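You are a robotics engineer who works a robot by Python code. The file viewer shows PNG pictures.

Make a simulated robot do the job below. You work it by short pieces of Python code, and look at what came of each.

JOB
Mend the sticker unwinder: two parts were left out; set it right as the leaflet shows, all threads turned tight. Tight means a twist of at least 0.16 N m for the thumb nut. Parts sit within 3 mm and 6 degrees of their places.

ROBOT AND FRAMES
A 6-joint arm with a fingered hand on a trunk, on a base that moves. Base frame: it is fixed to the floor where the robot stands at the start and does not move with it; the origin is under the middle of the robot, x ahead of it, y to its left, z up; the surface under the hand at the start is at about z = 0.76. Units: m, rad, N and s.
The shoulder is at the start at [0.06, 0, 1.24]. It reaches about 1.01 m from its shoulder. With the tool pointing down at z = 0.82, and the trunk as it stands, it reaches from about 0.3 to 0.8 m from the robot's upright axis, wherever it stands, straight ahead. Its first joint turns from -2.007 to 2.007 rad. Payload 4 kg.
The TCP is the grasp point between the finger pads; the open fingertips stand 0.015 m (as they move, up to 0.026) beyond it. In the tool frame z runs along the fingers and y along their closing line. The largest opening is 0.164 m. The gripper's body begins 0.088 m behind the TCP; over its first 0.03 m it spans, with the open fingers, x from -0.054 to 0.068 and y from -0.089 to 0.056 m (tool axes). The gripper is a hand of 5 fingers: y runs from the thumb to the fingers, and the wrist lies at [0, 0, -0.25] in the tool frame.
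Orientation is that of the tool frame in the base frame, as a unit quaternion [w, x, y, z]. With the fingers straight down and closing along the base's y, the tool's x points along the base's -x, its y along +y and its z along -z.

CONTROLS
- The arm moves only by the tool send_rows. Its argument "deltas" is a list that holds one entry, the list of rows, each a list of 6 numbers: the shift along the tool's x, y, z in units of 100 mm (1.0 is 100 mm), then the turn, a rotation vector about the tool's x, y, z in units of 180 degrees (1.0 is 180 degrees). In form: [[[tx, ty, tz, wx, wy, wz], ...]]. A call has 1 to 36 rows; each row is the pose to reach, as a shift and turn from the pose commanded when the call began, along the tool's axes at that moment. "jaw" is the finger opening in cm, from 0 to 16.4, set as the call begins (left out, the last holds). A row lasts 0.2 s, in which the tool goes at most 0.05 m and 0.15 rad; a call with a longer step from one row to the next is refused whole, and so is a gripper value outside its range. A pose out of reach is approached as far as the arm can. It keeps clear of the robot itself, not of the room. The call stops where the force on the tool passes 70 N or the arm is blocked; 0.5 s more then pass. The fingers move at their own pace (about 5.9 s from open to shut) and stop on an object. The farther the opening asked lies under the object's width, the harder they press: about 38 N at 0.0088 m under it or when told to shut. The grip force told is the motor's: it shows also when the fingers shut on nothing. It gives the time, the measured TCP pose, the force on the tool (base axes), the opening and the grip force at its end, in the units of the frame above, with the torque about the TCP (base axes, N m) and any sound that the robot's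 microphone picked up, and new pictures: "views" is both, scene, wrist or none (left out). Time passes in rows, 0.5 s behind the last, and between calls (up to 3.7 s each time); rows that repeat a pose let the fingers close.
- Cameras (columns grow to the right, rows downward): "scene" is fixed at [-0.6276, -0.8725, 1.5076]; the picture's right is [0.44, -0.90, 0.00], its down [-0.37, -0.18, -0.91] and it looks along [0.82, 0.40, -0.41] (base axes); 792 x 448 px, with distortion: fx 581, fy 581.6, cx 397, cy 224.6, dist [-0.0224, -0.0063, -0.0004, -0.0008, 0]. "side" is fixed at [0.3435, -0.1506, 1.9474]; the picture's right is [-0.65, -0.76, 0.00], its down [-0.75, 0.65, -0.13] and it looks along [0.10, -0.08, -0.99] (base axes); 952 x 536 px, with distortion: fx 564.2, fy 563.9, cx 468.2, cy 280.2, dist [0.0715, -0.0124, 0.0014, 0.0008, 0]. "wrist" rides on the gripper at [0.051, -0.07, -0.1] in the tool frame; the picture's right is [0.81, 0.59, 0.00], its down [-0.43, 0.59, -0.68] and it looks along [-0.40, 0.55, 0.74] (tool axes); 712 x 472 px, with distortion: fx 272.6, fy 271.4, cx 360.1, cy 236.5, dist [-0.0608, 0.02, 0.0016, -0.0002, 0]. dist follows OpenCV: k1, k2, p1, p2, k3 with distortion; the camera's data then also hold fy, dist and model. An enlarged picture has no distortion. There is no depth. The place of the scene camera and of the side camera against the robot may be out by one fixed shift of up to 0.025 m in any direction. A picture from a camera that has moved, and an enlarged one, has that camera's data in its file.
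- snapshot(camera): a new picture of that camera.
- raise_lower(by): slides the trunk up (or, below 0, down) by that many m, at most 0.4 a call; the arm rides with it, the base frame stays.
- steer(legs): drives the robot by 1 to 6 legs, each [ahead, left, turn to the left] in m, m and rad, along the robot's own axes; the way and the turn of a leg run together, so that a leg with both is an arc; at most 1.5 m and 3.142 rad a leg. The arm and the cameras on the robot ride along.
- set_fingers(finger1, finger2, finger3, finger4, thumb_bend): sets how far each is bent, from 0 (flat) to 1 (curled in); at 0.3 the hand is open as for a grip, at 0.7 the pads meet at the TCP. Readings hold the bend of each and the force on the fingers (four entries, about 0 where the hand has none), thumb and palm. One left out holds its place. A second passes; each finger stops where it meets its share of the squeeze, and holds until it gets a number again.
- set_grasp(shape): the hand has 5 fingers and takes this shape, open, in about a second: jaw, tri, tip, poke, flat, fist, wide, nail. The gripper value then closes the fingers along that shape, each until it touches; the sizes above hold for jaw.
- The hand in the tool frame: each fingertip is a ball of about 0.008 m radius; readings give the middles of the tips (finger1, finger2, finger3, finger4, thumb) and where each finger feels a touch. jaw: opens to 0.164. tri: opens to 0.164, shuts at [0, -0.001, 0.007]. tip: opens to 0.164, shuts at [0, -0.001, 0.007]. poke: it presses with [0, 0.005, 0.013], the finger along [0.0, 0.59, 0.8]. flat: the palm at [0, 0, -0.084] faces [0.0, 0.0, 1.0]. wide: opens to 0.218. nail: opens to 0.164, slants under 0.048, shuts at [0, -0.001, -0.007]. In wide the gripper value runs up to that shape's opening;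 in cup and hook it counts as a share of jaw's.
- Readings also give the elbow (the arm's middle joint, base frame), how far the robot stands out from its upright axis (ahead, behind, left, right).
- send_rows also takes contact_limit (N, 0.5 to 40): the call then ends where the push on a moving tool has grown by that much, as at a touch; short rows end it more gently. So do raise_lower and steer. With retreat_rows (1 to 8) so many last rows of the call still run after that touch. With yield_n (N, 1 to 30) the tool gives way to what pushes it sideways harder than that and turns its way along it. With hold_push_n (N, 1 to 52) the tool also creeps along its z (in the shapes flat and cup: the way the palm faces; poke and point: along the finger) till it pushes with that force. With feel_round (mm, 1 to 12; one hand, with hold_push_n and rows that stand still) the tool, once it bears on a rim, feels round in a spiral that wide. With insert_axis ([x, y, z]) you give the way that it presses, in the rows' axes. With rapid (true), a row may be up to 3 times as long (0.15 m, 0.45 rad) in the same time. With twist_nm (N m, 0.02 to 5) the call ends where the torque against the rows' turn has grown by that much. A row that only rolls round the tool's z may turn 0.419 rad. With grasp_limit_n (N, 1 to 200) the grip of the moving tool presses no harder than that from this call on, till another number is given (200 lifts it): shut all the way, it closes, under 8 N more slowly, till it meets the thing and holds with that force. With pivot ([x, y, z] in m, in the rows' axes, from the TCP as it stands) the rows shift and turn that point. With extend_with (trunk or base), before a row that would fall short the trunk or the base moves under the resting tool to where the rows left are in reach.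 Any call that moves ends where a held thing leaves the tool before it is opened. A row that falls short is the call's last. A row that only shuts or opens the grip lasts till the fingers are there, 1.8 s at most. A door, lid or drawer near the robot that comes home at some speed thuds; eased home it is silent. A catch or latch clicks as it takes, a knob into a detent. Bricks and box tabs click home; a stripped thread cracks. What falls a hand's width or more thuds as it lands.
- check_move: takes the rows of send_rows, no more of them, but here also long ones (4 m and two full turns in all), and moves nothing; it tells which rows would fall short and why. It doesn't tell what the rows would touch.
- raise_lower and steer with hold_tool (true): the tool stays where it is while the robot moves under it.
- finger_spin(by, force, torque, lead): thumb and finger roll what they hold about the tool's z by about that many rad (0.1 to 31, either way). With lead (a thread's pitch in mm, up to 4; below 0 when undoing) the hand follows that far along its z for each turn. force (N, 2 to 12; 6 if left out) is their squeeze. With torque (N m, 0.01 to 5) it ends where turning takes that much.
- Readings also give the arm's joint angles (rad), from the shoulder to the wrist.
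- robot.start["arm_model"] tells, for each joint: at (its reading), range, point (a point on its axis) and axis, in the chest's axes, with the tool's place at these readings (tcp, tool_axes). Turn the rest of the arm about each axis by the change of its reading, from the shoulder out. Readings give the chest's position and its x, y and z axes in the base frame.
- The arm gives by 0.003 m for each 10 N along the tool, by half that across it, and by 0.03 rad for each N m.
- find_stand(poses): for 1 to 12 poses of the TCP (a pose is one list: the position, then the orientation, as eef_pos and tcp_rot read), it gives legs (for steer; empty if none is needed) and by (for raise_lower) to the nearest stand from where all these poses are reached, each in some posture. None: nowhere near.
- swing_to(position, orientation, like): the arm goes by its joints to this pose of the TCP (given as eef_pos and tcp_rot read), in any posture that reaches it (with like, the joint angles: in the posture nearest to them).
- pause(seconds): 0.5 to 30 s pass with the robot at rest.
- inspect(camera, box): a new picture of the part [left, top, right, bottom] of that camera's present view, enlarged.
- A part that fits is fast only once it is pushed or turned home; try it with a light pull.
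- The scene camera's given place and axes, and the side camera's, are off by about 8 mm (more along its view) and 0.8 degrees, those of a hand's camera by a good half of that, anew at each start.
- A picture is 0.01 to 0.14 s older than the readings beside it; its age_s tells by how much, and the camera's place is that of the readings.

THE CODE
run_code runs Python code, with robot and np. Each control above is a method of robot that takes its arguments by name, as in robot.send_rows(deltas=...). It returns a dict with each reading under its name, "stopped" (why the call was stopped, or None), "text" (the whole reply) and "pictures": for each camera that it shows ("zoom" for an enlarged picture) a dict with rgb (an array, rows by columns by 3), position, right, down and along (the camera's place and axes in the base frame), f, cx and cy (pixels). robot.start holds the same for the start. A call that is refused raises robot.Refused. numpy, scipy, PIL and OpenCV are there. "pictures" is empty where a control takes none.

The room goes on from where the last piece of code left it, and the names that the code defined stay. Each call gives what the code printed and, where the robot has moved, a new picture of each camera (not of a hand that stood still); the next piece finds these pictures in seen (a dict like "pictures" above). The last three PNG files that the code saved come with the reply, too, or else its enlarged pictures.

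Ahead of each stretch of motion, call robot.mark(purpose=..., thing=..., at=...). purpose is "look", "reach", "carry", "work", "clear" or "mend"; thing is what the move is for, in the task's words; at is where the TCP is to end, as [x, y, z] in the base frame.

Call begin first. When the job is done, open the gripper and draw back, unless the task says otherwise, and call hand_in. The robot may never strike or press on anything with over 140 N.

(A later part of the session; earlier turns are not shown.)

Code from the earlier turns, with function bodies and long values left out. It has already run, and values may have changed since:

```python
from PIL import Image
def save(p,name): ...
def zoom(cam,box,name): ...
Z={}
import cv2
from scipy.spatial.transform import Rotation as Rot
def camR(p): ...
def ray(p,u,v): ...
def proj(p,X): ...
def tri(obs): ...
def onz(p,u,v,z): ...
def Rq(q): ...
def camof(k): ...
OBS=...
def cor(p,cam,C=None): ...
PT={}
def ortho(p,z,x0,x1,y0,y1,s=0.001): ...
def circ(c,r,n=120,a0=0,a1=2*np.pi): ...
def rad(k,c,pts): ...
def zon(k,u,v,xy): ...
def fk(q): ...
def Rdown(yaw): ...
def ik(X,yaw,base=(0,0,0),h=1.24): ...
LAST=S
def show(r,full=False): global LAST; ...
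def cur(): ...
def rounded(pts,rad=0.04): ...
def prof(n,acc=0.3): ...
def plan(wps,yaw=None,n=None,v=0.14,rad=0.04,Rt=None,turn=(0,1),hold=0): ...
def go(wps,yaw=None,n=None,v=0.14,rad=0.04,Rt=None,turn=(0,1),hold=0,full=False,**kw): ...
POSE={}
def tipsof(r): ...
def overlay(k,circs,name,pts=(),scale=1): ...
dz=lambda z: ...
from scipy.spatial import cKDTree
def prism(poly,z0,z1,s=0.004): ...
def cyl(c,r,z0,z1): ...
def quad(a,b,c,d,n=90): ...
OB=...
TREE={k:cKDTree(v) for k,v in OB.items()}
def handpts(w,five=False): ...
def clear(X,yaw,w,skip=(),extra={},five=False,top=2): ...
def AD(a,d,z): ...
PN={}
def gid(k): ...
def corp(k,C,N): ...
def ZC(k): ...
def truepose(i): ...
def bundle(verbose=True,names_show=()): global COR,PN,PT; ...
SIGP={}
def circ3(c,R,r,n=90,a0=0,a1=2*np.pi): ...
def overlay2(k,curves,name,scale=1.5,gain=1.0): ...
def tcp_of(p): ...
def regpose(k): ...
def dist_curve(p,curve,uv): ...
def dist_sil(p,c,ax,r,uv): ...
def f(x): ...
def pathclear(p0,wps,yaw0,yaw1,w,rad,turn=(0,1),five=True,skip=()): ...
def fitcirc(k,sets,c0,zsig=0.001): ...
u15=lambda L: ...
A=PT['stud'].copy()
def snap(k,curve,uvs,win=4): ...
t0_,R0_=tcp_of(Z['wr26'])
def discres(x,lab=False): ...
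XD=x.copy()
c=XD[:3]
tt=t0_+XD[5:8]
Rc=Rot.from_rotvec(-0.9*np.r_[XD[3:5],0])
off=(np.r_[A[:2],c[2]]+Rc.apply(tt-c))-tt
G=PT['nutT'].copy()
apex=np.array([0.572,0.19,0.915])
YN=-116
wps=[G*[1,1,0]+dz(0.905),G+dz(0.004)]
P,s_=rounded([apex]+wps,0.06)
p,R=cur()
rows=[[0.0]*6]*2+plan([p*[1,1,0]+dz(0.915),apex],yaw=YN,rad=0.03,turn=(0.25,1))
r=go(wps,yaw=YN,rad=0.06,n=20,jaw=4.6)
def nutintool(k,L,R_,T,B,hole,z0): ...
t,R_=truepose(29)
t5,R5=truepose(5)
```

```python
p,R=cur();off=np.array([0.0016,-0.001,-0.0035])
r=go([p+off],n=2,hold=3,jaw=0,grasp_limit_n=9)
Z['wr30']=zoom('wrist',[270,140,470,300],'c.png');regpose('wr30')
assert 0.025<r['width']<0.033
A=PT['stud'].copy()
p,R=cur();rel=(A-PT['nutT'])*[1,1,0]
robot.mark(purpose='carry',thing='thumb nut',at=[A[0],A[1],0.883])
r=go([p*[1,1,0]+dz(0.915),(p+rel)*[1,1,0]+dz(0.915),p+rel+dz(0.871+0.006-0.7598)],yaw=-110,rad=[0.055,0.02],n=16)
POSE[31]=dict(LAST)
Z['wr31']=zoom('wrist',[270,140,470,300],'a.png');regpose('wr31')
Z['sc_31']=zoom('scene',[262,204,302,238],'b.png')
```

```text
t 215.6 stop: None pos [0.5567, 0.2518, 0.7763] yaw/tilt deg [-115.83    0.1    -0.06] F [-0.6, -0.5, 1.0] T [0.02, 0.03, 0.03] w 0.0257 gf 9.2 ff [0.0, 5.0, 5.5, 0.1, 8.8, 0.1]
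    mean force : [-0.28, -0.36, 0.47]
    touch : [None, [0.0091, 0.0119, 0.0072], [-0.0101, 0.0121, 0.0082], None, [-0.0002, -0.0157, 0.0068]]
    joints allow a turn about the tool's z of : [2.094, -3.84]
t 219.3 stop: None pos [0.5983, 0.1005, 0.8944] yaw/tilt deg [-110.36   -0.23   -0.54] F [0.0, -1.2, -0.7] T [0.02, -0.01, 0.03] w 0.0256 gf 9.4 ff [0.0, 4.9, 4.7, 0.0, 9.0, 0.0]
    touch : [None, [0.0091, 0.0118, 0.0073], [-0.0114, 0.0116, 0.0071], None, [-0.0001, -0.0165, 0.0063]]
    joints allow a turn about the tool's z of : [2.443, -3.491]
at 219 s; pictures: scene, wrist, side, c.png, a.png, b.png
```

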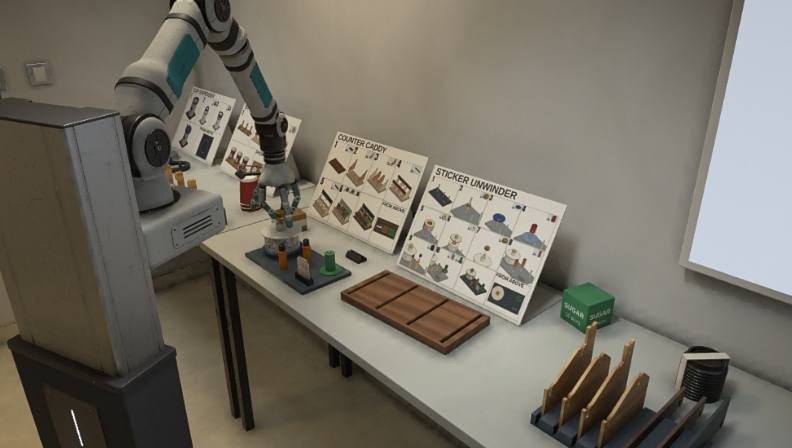

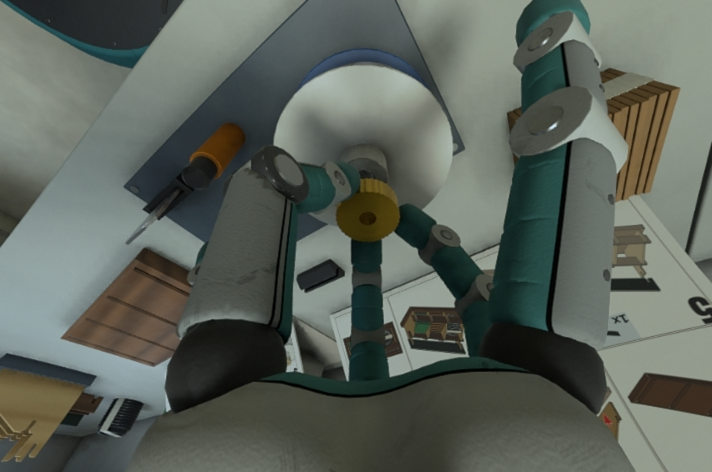

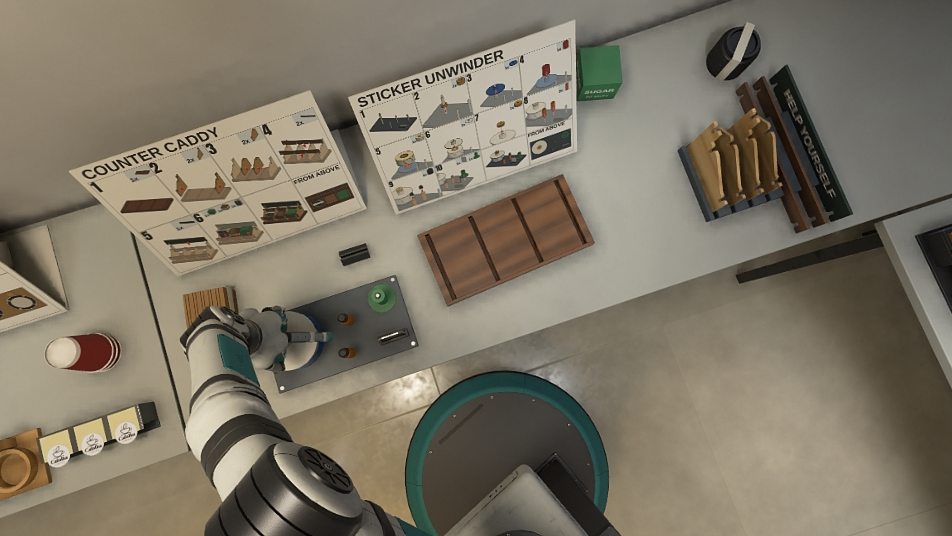

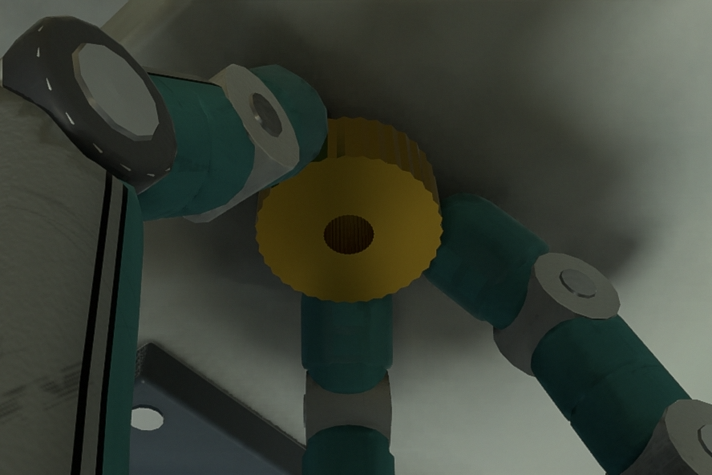

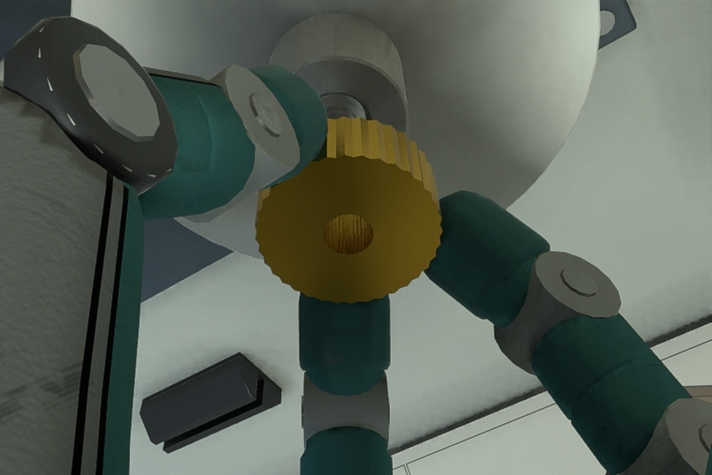

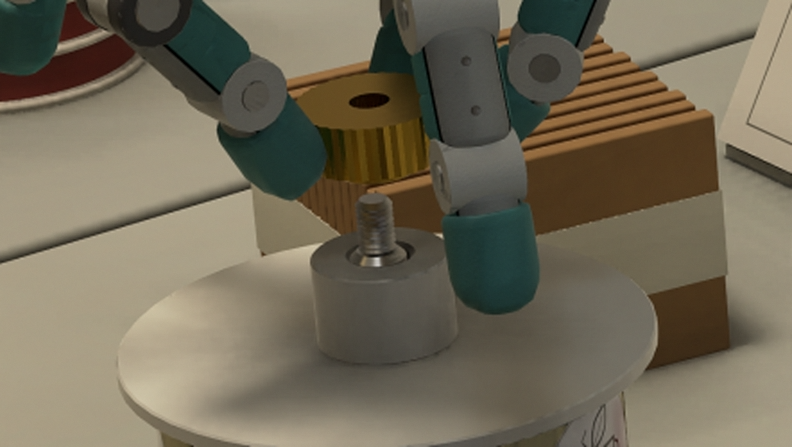

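```python
Z['wr31b']=zoom('wrist',[325,135,410,200],'a.png')
Z['wr31c']=zoom('wrist',[110,30,480,250],'b.png')
```

```text
at 219 s; pictures: a.png, b.png
```

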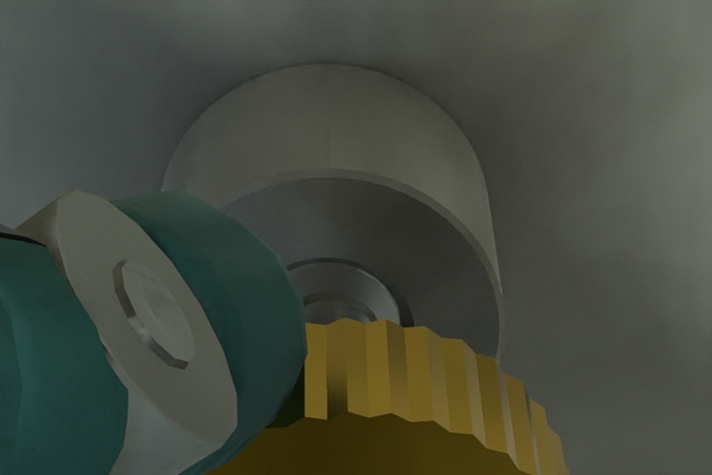

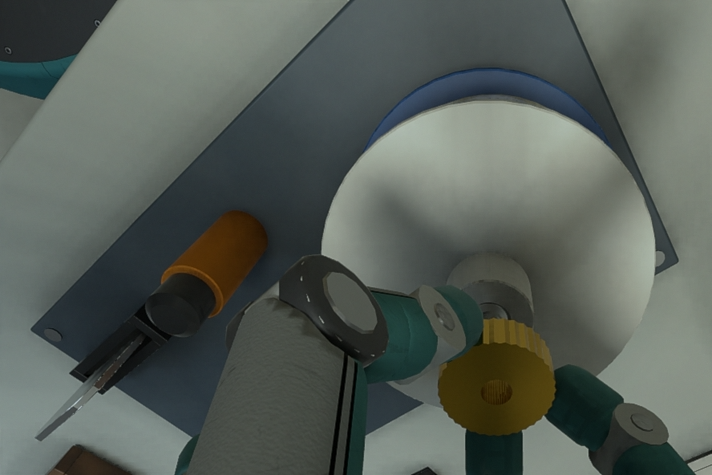

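```python
OBS['nut31']=[('wr31',348,234.5),('sc_31',369,100)]
OBS['stud']+=[('sc_31',373.5,198)]
OBS['sNR']+=[('wr31c',53,335)];OBS['sFL']+=[('wr31',603,22)];OBS['cap1']+=[('wr31c',171,312)]
SIGP[31]=0.0015
bundle(False,('stud','nut31'))
t,R_=truepose(31);print('tcp',t,np.degrees((R_*Rdown(0).inv()).as_euler('zyx')),PN[31]*1000)
sh,e=fitcirc('wr31b',[(0.006,0,[(328,261),(399,318),(372,277),(290,271)])],PT['stud']+dz(-0.0135),0.0005);print('shaft',sh,e)
wd,e=fitcirc('wr31c',[(0.0577,0,[(321,245),(656,258),(488,100),(612,365),(368,147),(610,148)])],PT['stud']*[1,1,0]+dz(0.837),0.001);print('white disc',wd,e)
print('nut-stud',PT['nut31']-PT['stud'],'nut-shaft',PT['nut31']-sh)
```

```text
cost 60.9 dof 161 wrist [-0.0035  0.0044 -0.0022  0.0047 -0.001   0.001 ] sd [0.0003 0.0005 0.0006 0.0019 0.0019 0.0018]
stud [0.597  0.101  0.8712] [0.0003 0.0003 0.0006]
nut31 [0.5984 0.1006 0.8941] [0.0005 0.0004 0.0006]
tcp [0.5986 0.101  0.8957] [-110.2924   -0.1328   -0.5266] [ 0.1578 -0.7004  1.0649  1.1176  0.6448  0.2373]
shaft [0.5969 0.0998 0.8577] [-0.2 -0.2  0.3  0.   0. ]
white disc [0.5969 0.0995 0.8389] [ 0.1  0.5  0.  -1.4 -0.9  0.   1.9]
nut-stud [ 0.0014 -0.0005  0.0229] nut-shaft [0.0015 0.0007 0.0364]
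at 219 s; pictures: none, as the robot has not moved
```

```python
p,R=cur();off=np.array([-0.0015,0,0])
r=go([p+off+dz(-0.004),p+off+dz(-0.017)],yaw=-110.3,turn=(0,0.3),n=8,rad=0.003,contact_limit=3)
POSE[32]=dict(LAST)
Z['wr32']=zoom('wrist',[270,140,470,300],'a.png');regpose('wr32')
Z['sc_32']=zoom('scene',[262,204,302,238],'b.png')
```

```text
t 221.3 stop: stopped in row 8: the force on the tool changed by as much as was asked; the commanded pose now lies on the row's line, as far along as the tool got pos [0.5974, 0.1005, 0.8824] yaw/tilt deg [-110.52    0.38    0.15] F [0.1, -2.2, 0.7] T [-0.02, -0.01, -0.04] w 0.0254 gf 8.8 ff [0.0, 5.0, 5.4, 0.0, 9.6, 0.0]
    touch : [None, [0.0093, 0.0117, 0.0068], [-0.011, 0.0115, 0.0072], None, [-0.0002, -0.0149, 0.007]]
    joints allow a turn about the tool's z of : [2.443, -3.491]
    stopped in row 8 : the force on the tool changed by as much as was asked; the commanded pose now lies on the row's line, as far along as the tool got
at 221 s; pictures: scene, wrist, side, a.png, b.png
```

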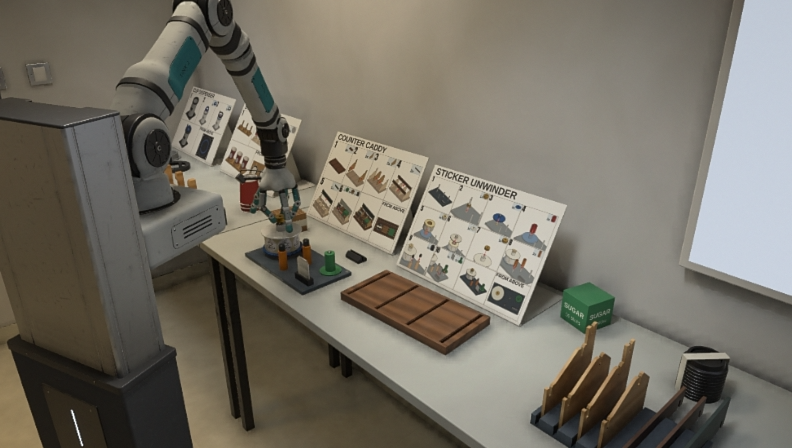

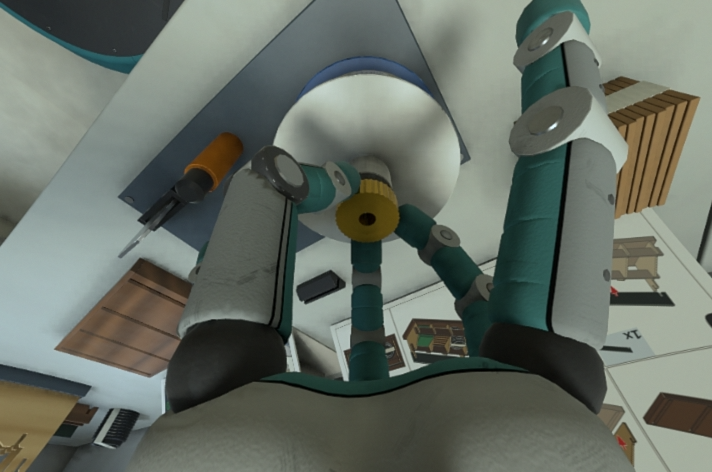

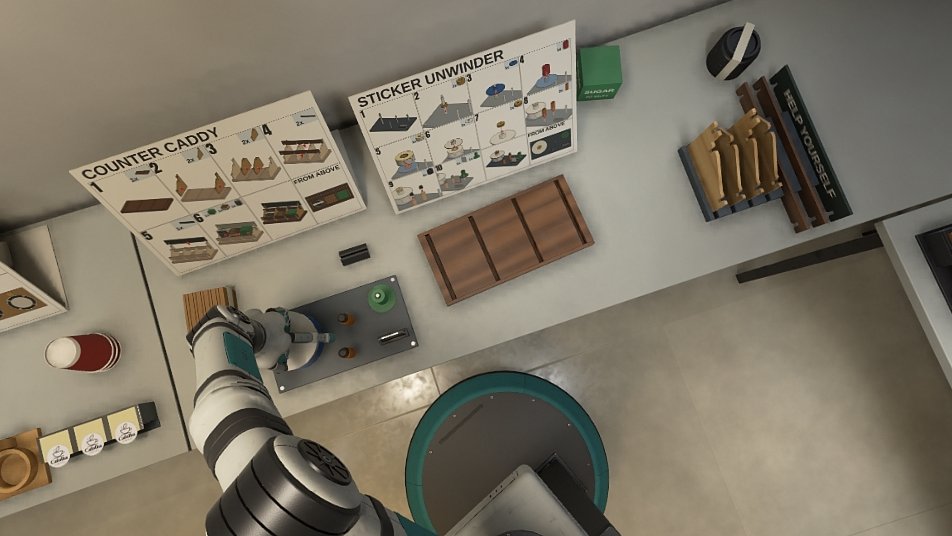

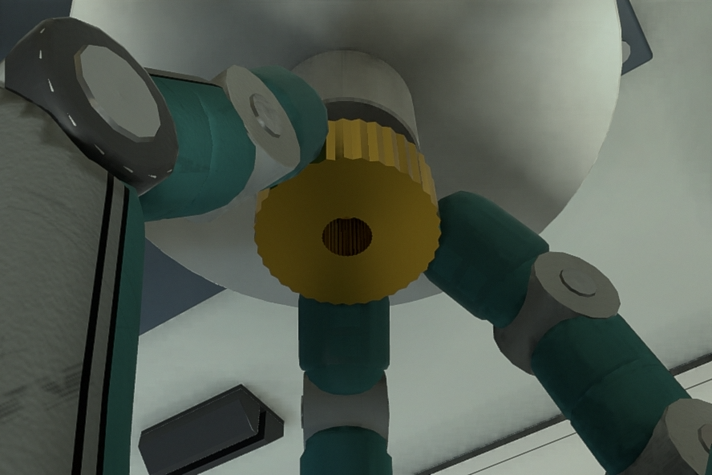

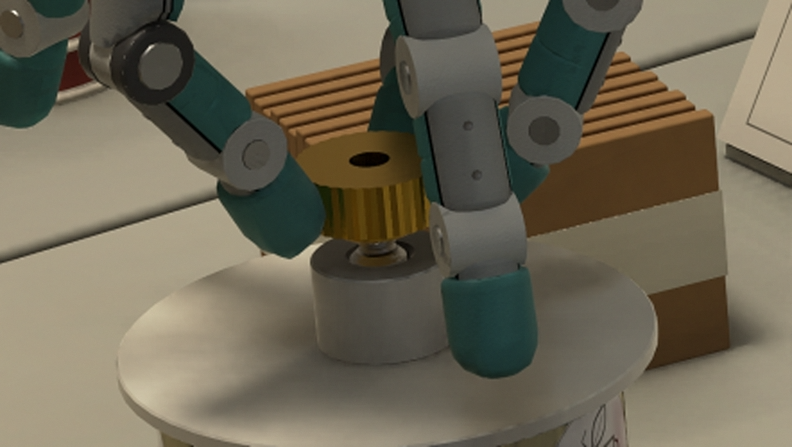

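```python
Z['wr32c']=zoom('wrist',[110,30,480,250],'b.png')
n,e=tri([(ZC('wr32'),347,236.5),(ZC('sc_32'),369,159)]);print('nut',n,e)
t,R_=truepose(32)
cw=circ(PT['stud']*[1,1,0]+dz(0.838),0.0577,720)
def autorim(k,c0,r,angs,win=7,zs=0.0005):
    c=np.array(c0,float)
    for w in (win,3):
        uv=proj(ZC(k),np.c_[c[0]+r*np.cos(angs),c[1]+r*np.sin(angs),np.full(len(angs),c[2])])
        uv=snap(k,circ(c,r,720),uv,w);c,e=fitcirc(k,[(r,0,uv)],np.r_[c[:2],c0[2]],zs)
    return c,e
angs=np.radians(np.r_[np.arange(-10,60,8),np.arange(180,208,5)])
for k,nn in (('wr31c',PT['nut31']),('wr32c',n)):
    c,e=autorim(k,PT['stud']*[1,1,0]+dz(0.838),0.0577,angs);print(k,c,e,'nut-disc',nn-c,'lateral',np.dot(nn-c,ZC(k)['right']))
print(np.degrees((R_*Rdown(0).inv()).as_euler('zyx')),LAST['joint angles'])
```

```text
nut [0.5972 0.1007 0.881 ] [0.0005, 0.0005]
wr31c [0.5967 0.0999 0.8372] [ 4.  -1.4 -1.3 -0.6 -0.8 -0.2  0.5  0.8  0.8  0.4  0.4 -0.2 -0.5 -0.8  2.  -1.6] nut-disc [0.0017 0.0006 0.0569] lateral 0.0016510141142169995
wr32c [0.598  0.0991 0.8374] [ 4.  -3.7  0.1  0.4  0.7  0.1  0.1 -0.1 -0.1  0.3  0.3  0.3  0.1  2.7 -3.  -1.1] nut-disc [-0.0007  0.0016  0.0436] lateral 8.455217381899898e-05
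[-110.3947    0.4281    0.1253] [-0.185, 0.838, 0.0, 1.709, 0.01, 0.599, 0.536]
at 221 s; pictures: b.png
```

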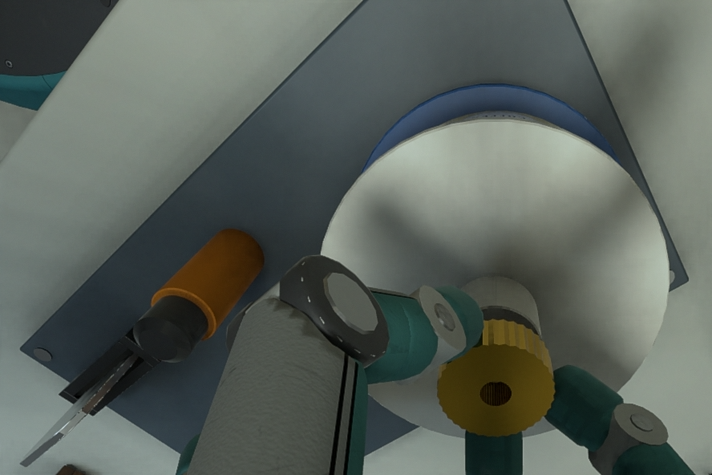

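```python
robot.mark(purpose='work',thing='thumb nut',at=[A[0],A[1],0.877])
r=robot.finger_spin(by=31,force=8,torque=0.23,lead=1.25);show(r,True)
POSE[33]=dict(LAST)
Z['wr33']=zoom('wrist',[270,140,470,300],'a.png');regpose('wr33')
Z['sc_33']=zoom('scene',[262,204,302,238],'b.png')
overlay('sc_33',[(PT['nut0'],0.016),(PT['nut0'],0.0042)],'c.png')
```

```text
time_s: 284.9
eef_pos: [0.5969, 0.1, 0.8748]
tcp_rot: [-0.005, 0.901, -0.434, -0.005]
ft_force: [0.2, 0.6, -0.9]
mean force: [-0.34, 0.01, -0.58]
wrist_torque: [-0.01, 0.0, 0.01]
width: 0.0361
gripper_force: 0.0
shape: tip
bend: [0.0, 0.61, 0.61, 0.08, 0.61]
finger forces: [0.1, 0.0, 0.1, 0.0, 0.1, 0.2]
fingertips: [[0.111, -0.0361, -0.0091], [0.016, 0.0203, 0.0073], [-0.0157, 0.0213, 0.0071], [-0.1089, -0.0348, -0.0068], [-0.0002, -0.0254, 0.0074]]
joint angles: [-0.18, 0.852, 0.0, 1.707, 0.023, 0.585, 2.632]
elbow: [0.3438, 0.052, 1.4439]
trunk travel left (down, up): [-0.768, 0.222]
robot x, y, heading: [0.0014, -0.0042, -0.001]
stands out: [0.716, 0.308, 0.308, 0.308]
chest position: [0.001, -0.003, 1.2389]
chest axes: [[1.0, 0.0032, -0.0019], [-0.0032, 1.0, -0.0012], [0.0019, 0.0012, 1.0]]
fingers rolled: 20.944
strokes: 8
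at 285 s; pictures: scene, wrist, side, a.png, b.png, c.png
```

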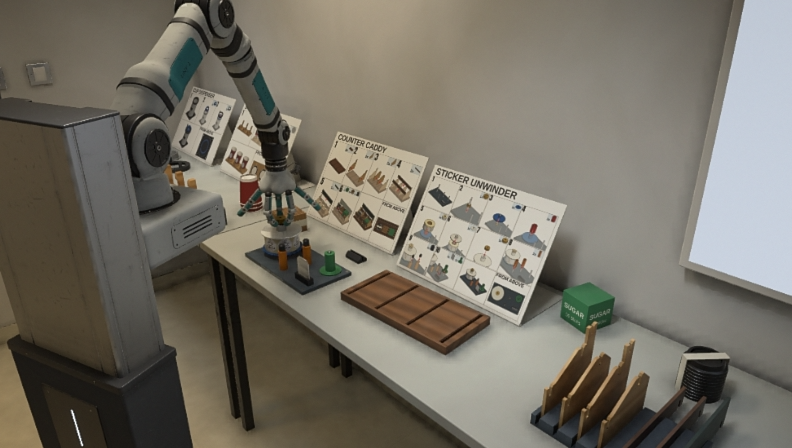

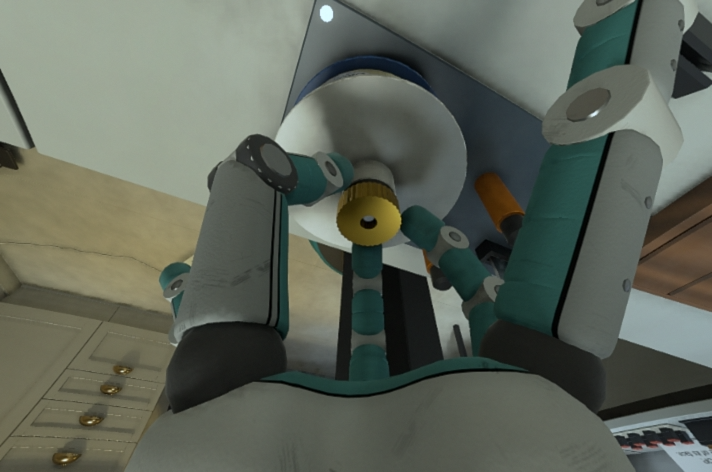

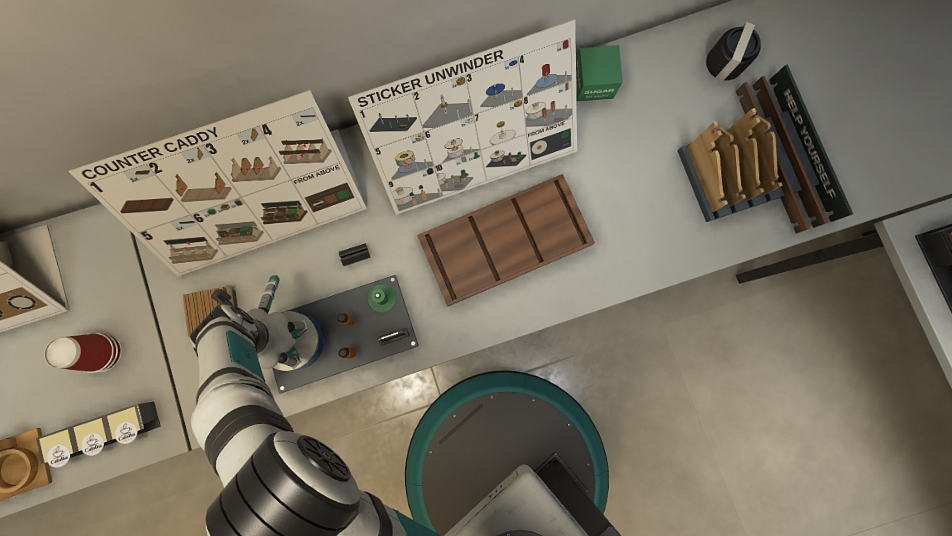

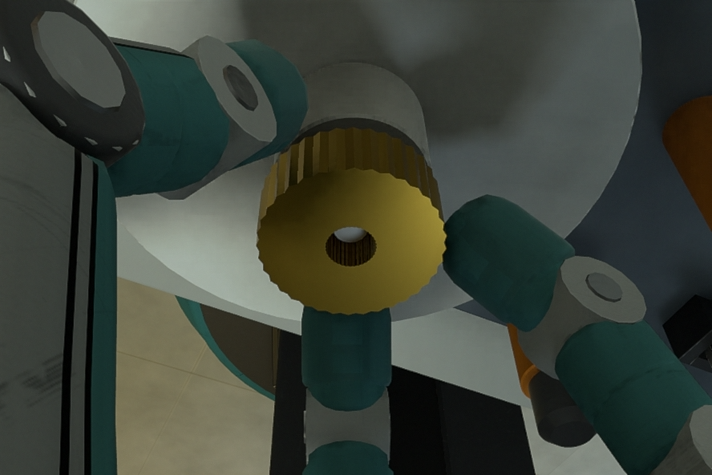

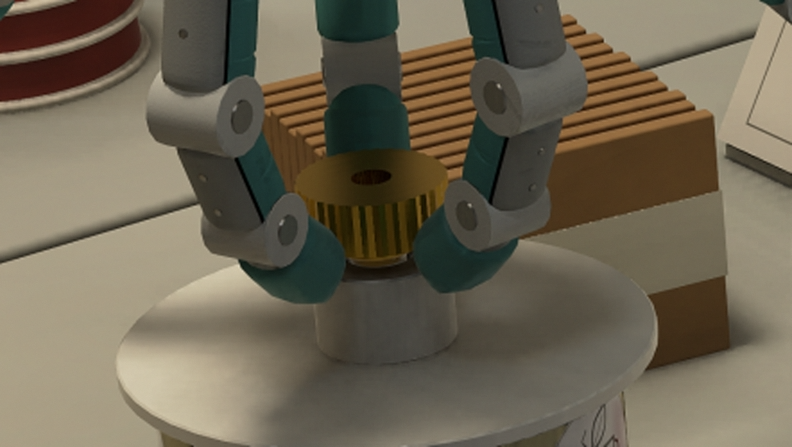

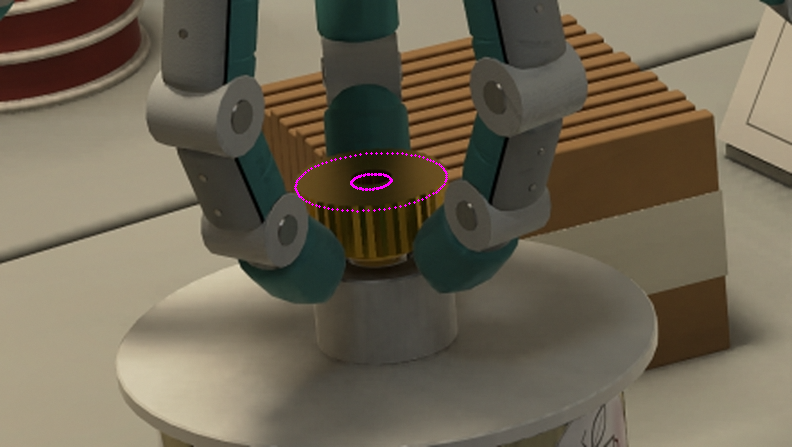

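```python
angs=[0.06,0.2,0.55,0.95,1.35,1.75,2.1,2.35,2.45]
rows=[[0.0,0.0,-0.015 if i==0 else -0.03,0.0,0.0,-a/np.pi] for i,a in enumerate(angs)]
r=robot.send_rows(deltas=[rows],jaw=4.0);show(r)
Z['wr34']=zoom('wrist',[270,140,470,300],'c.png');regpose('wr34')
r=robot.finger_spin(by=12,force=8,torque=0.23,lead=1.25);show(r,True)
POSE[35]=dict(LAST)
Z['wr35']=zoom('wrist',[270,140,470,300],'a.png');regpose('wr35')
Z['sc_35']=zoom('scene',[262,204,302,238],'b.png')
overlay('sc_35',[(PT['nut0'],0.016)],'b.png')
```

```text
t 287.1 stop: None pos [0.597, 0.1006, 0.8795] yaw/tilt deg [-90.97   0.24   0.41] F [0.2, 0.3, -0.4] T [0.0, 0.03, 0.0] w 0.0395 gf 0.0 ff [0.0, 0.0, 0.0, 0.0, 0.0, 0.0]
    joints allow a turn about the tool's z of : [2.793, -3.142]
time_s: 325.4
eef_pos: [0.5955, 0.1, 0.8747]
tcp_rot: [0.0, 0.98, -0.198, 0.001]
ft_force: [0.1, 0.9, 0.0]
mean force: [-0.51, 0.75, -0.03]
wrist_torque: [0.0, -0.01, 0.02]
width: 0.0404
gripper_force: 0.1
shape: tip
bend: [0.09, 0.61, 0.6, 0.0, 0.6]
finger forces: [0.0, 0.1, 0.1, 0.0, 0.0, 0.1]
fingertips: [[0.1078, -0.0343, -0.0069], [0.017, 0.0222, 0.0066], [-0.016, 0.0233, 0.0058], [-0.1125, -0.0364, -0.0111], [-0.0009, -0.0268, 0.0065]]
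joint angles: [-0.185, 0.848, 0.0, 1.714, 0.002, 0.578, 2.157]
elbow: [0.3454, 0.0521, 1.4441]
trunk travel left (down, up): [-0.768, 0.222]
robot x, y, heading: [0.0014, -0.0042, -0.001]
stands out: [0.723, 0.308, 0.308, 0.308]
chest position: [0.001, -0.003, 1.2389]
chest axes: [[1.0, 0.0032, -0.0019], [-0.0032, 1.0, -0.0012], [0.0019, 0.0012, 1.0]]
fingers rolled: 5.009
strokes: 6
stopped: the twist at the wrist rose to the torque asked for
at 325 s; pictures: scene, wrist, side, c.png, a.png, b.png
```

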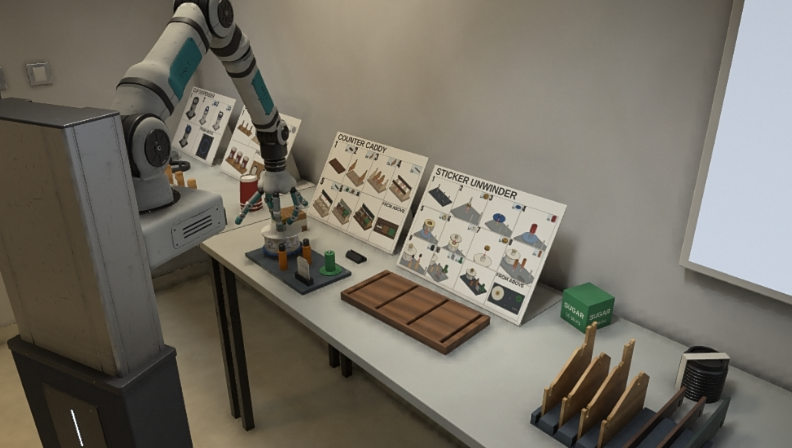

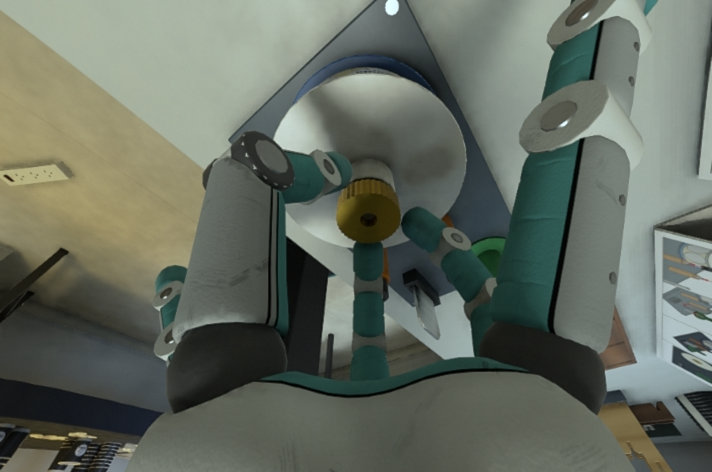

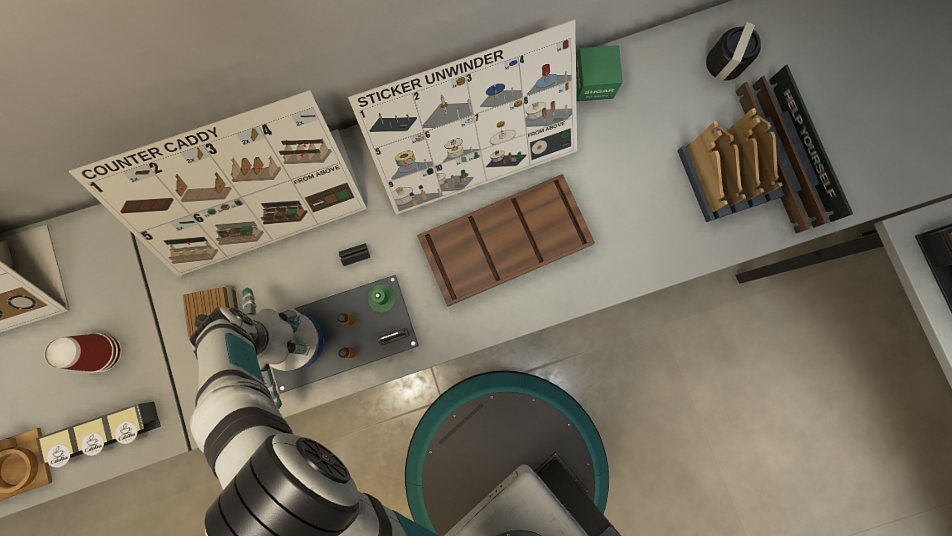

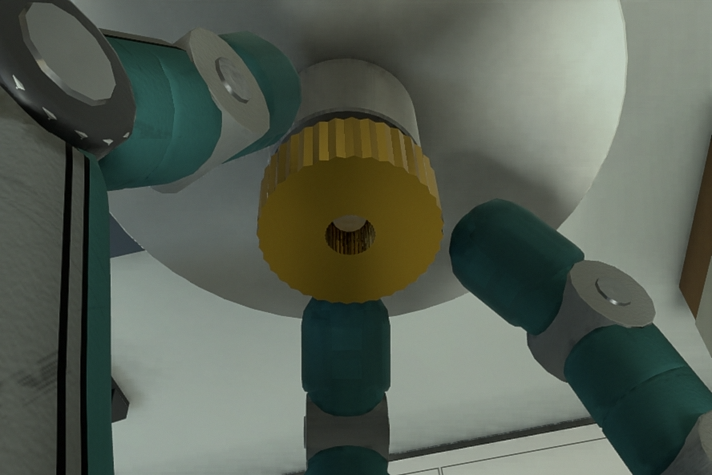

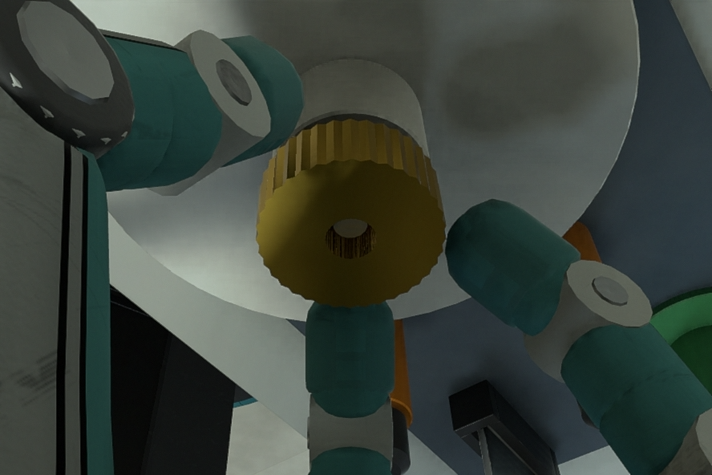

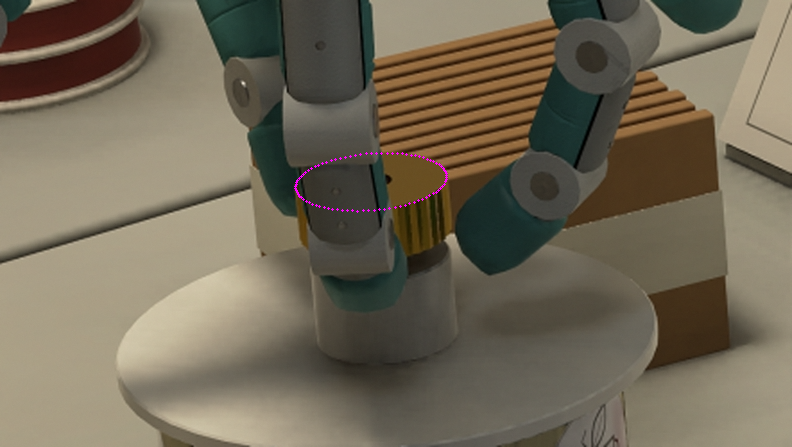

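```python
p,R=cur();E=np.array([0.50,0.20,1.06])
robot.mark(purpose='clear',thing='thumb nut',at=list(map(float,E)))
r=go([p+dz(0.08),E],rad=0.05,jaw=11.0)
Z['sc_36']=zoom('scene',[255,210,310,260],'a.png')
Z['si_36']=zoom('side',[240,255,425,395],'b.png')
a=Z['sc_post']['rgb'][30:150,300:460];b=Z['sc_36']['rgb'][30:150,300:460]
top=cv2.resize(np.hstack([a,b]),(952,357),interpolation=cv2.INTER_CUBIC)
now=robot.snapshot(camera='side')['pictures']['side']['rgb'];d=np.abs(now.astype(int)-Z['si0']['rgb'].astype(int))
Image.fromarray(np.vstack([top,np.clip(d*3,0,255).astype(np.uint8)])).save('c.png')
```

```text
t 328.1 stop: None pos [0.5014, 0.1991, 1.0615] yaw/tilt deg [157.16  -0.22  -0.05] F [-0.3, -1.0, -0.1] T [0.08, 0.03, 0.01] w 0.108 gf 0.0 ff [0.0, 0.1, 0.0, 0.0, 0.1, 0.0]
    joints allow a turn about the tool's z of : [0.524, -5.411]
at 328 s; pictures: scene, wrist, side, a.png, b.png, c.png
```

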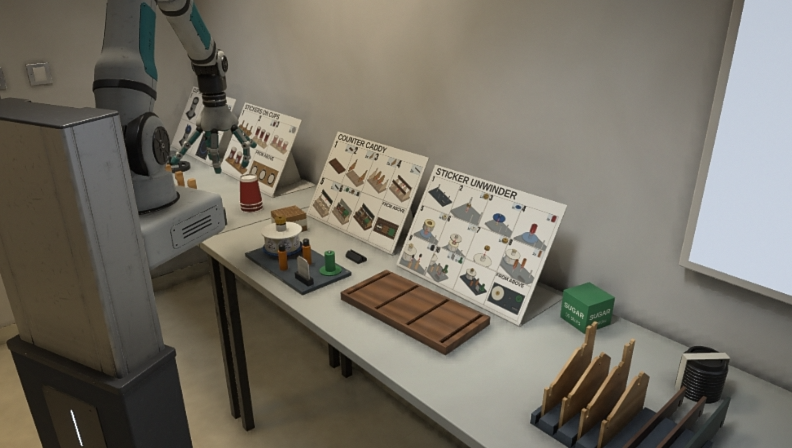

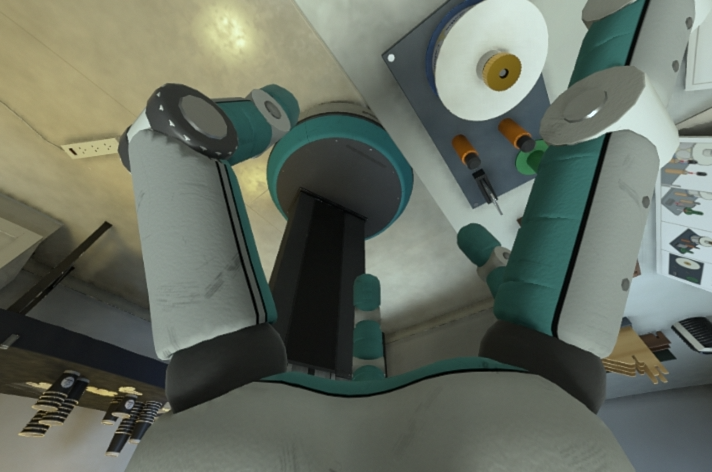

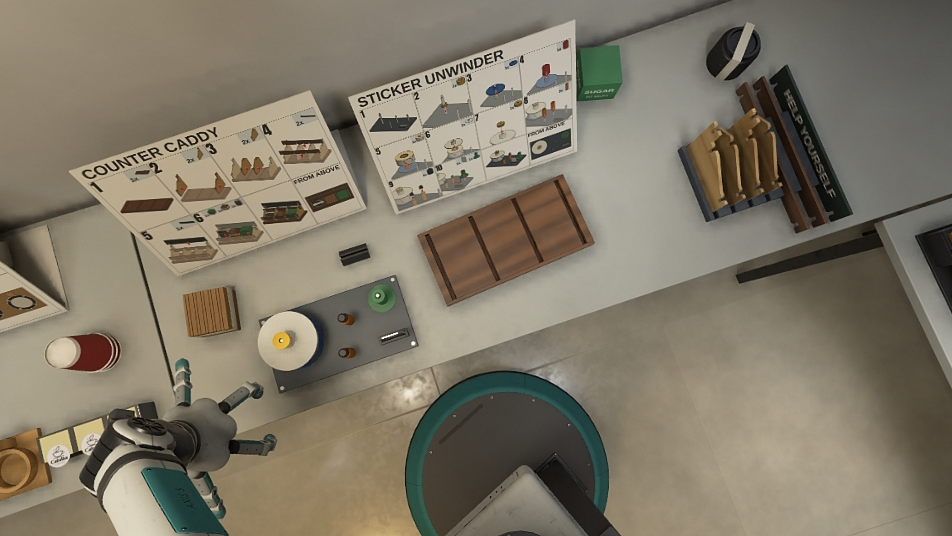

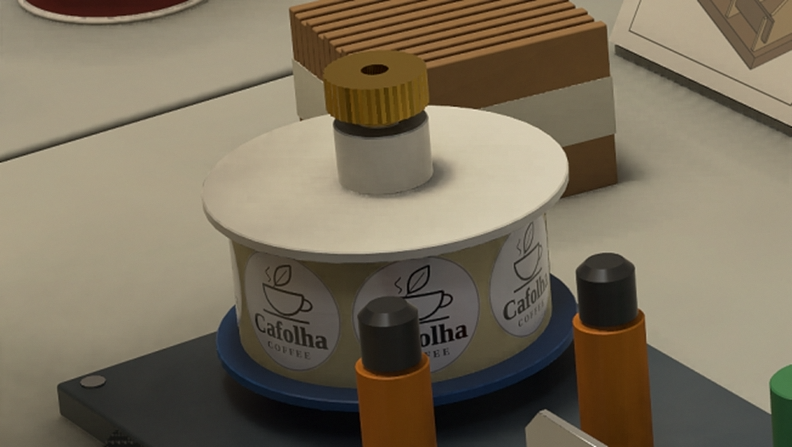

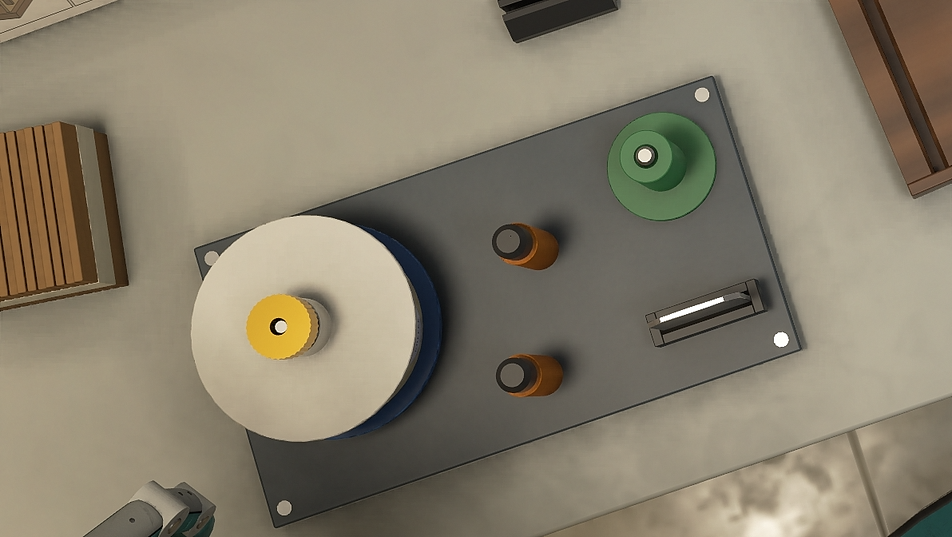

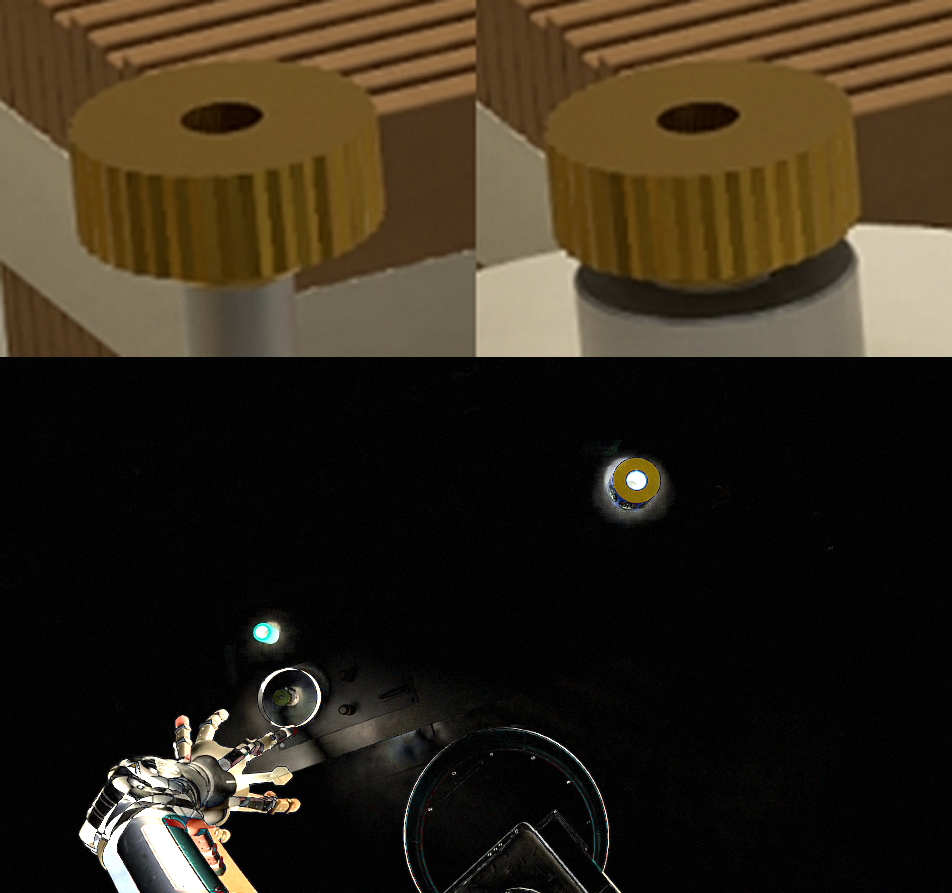

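Request:
hand_in()

```text
Handed in.
```

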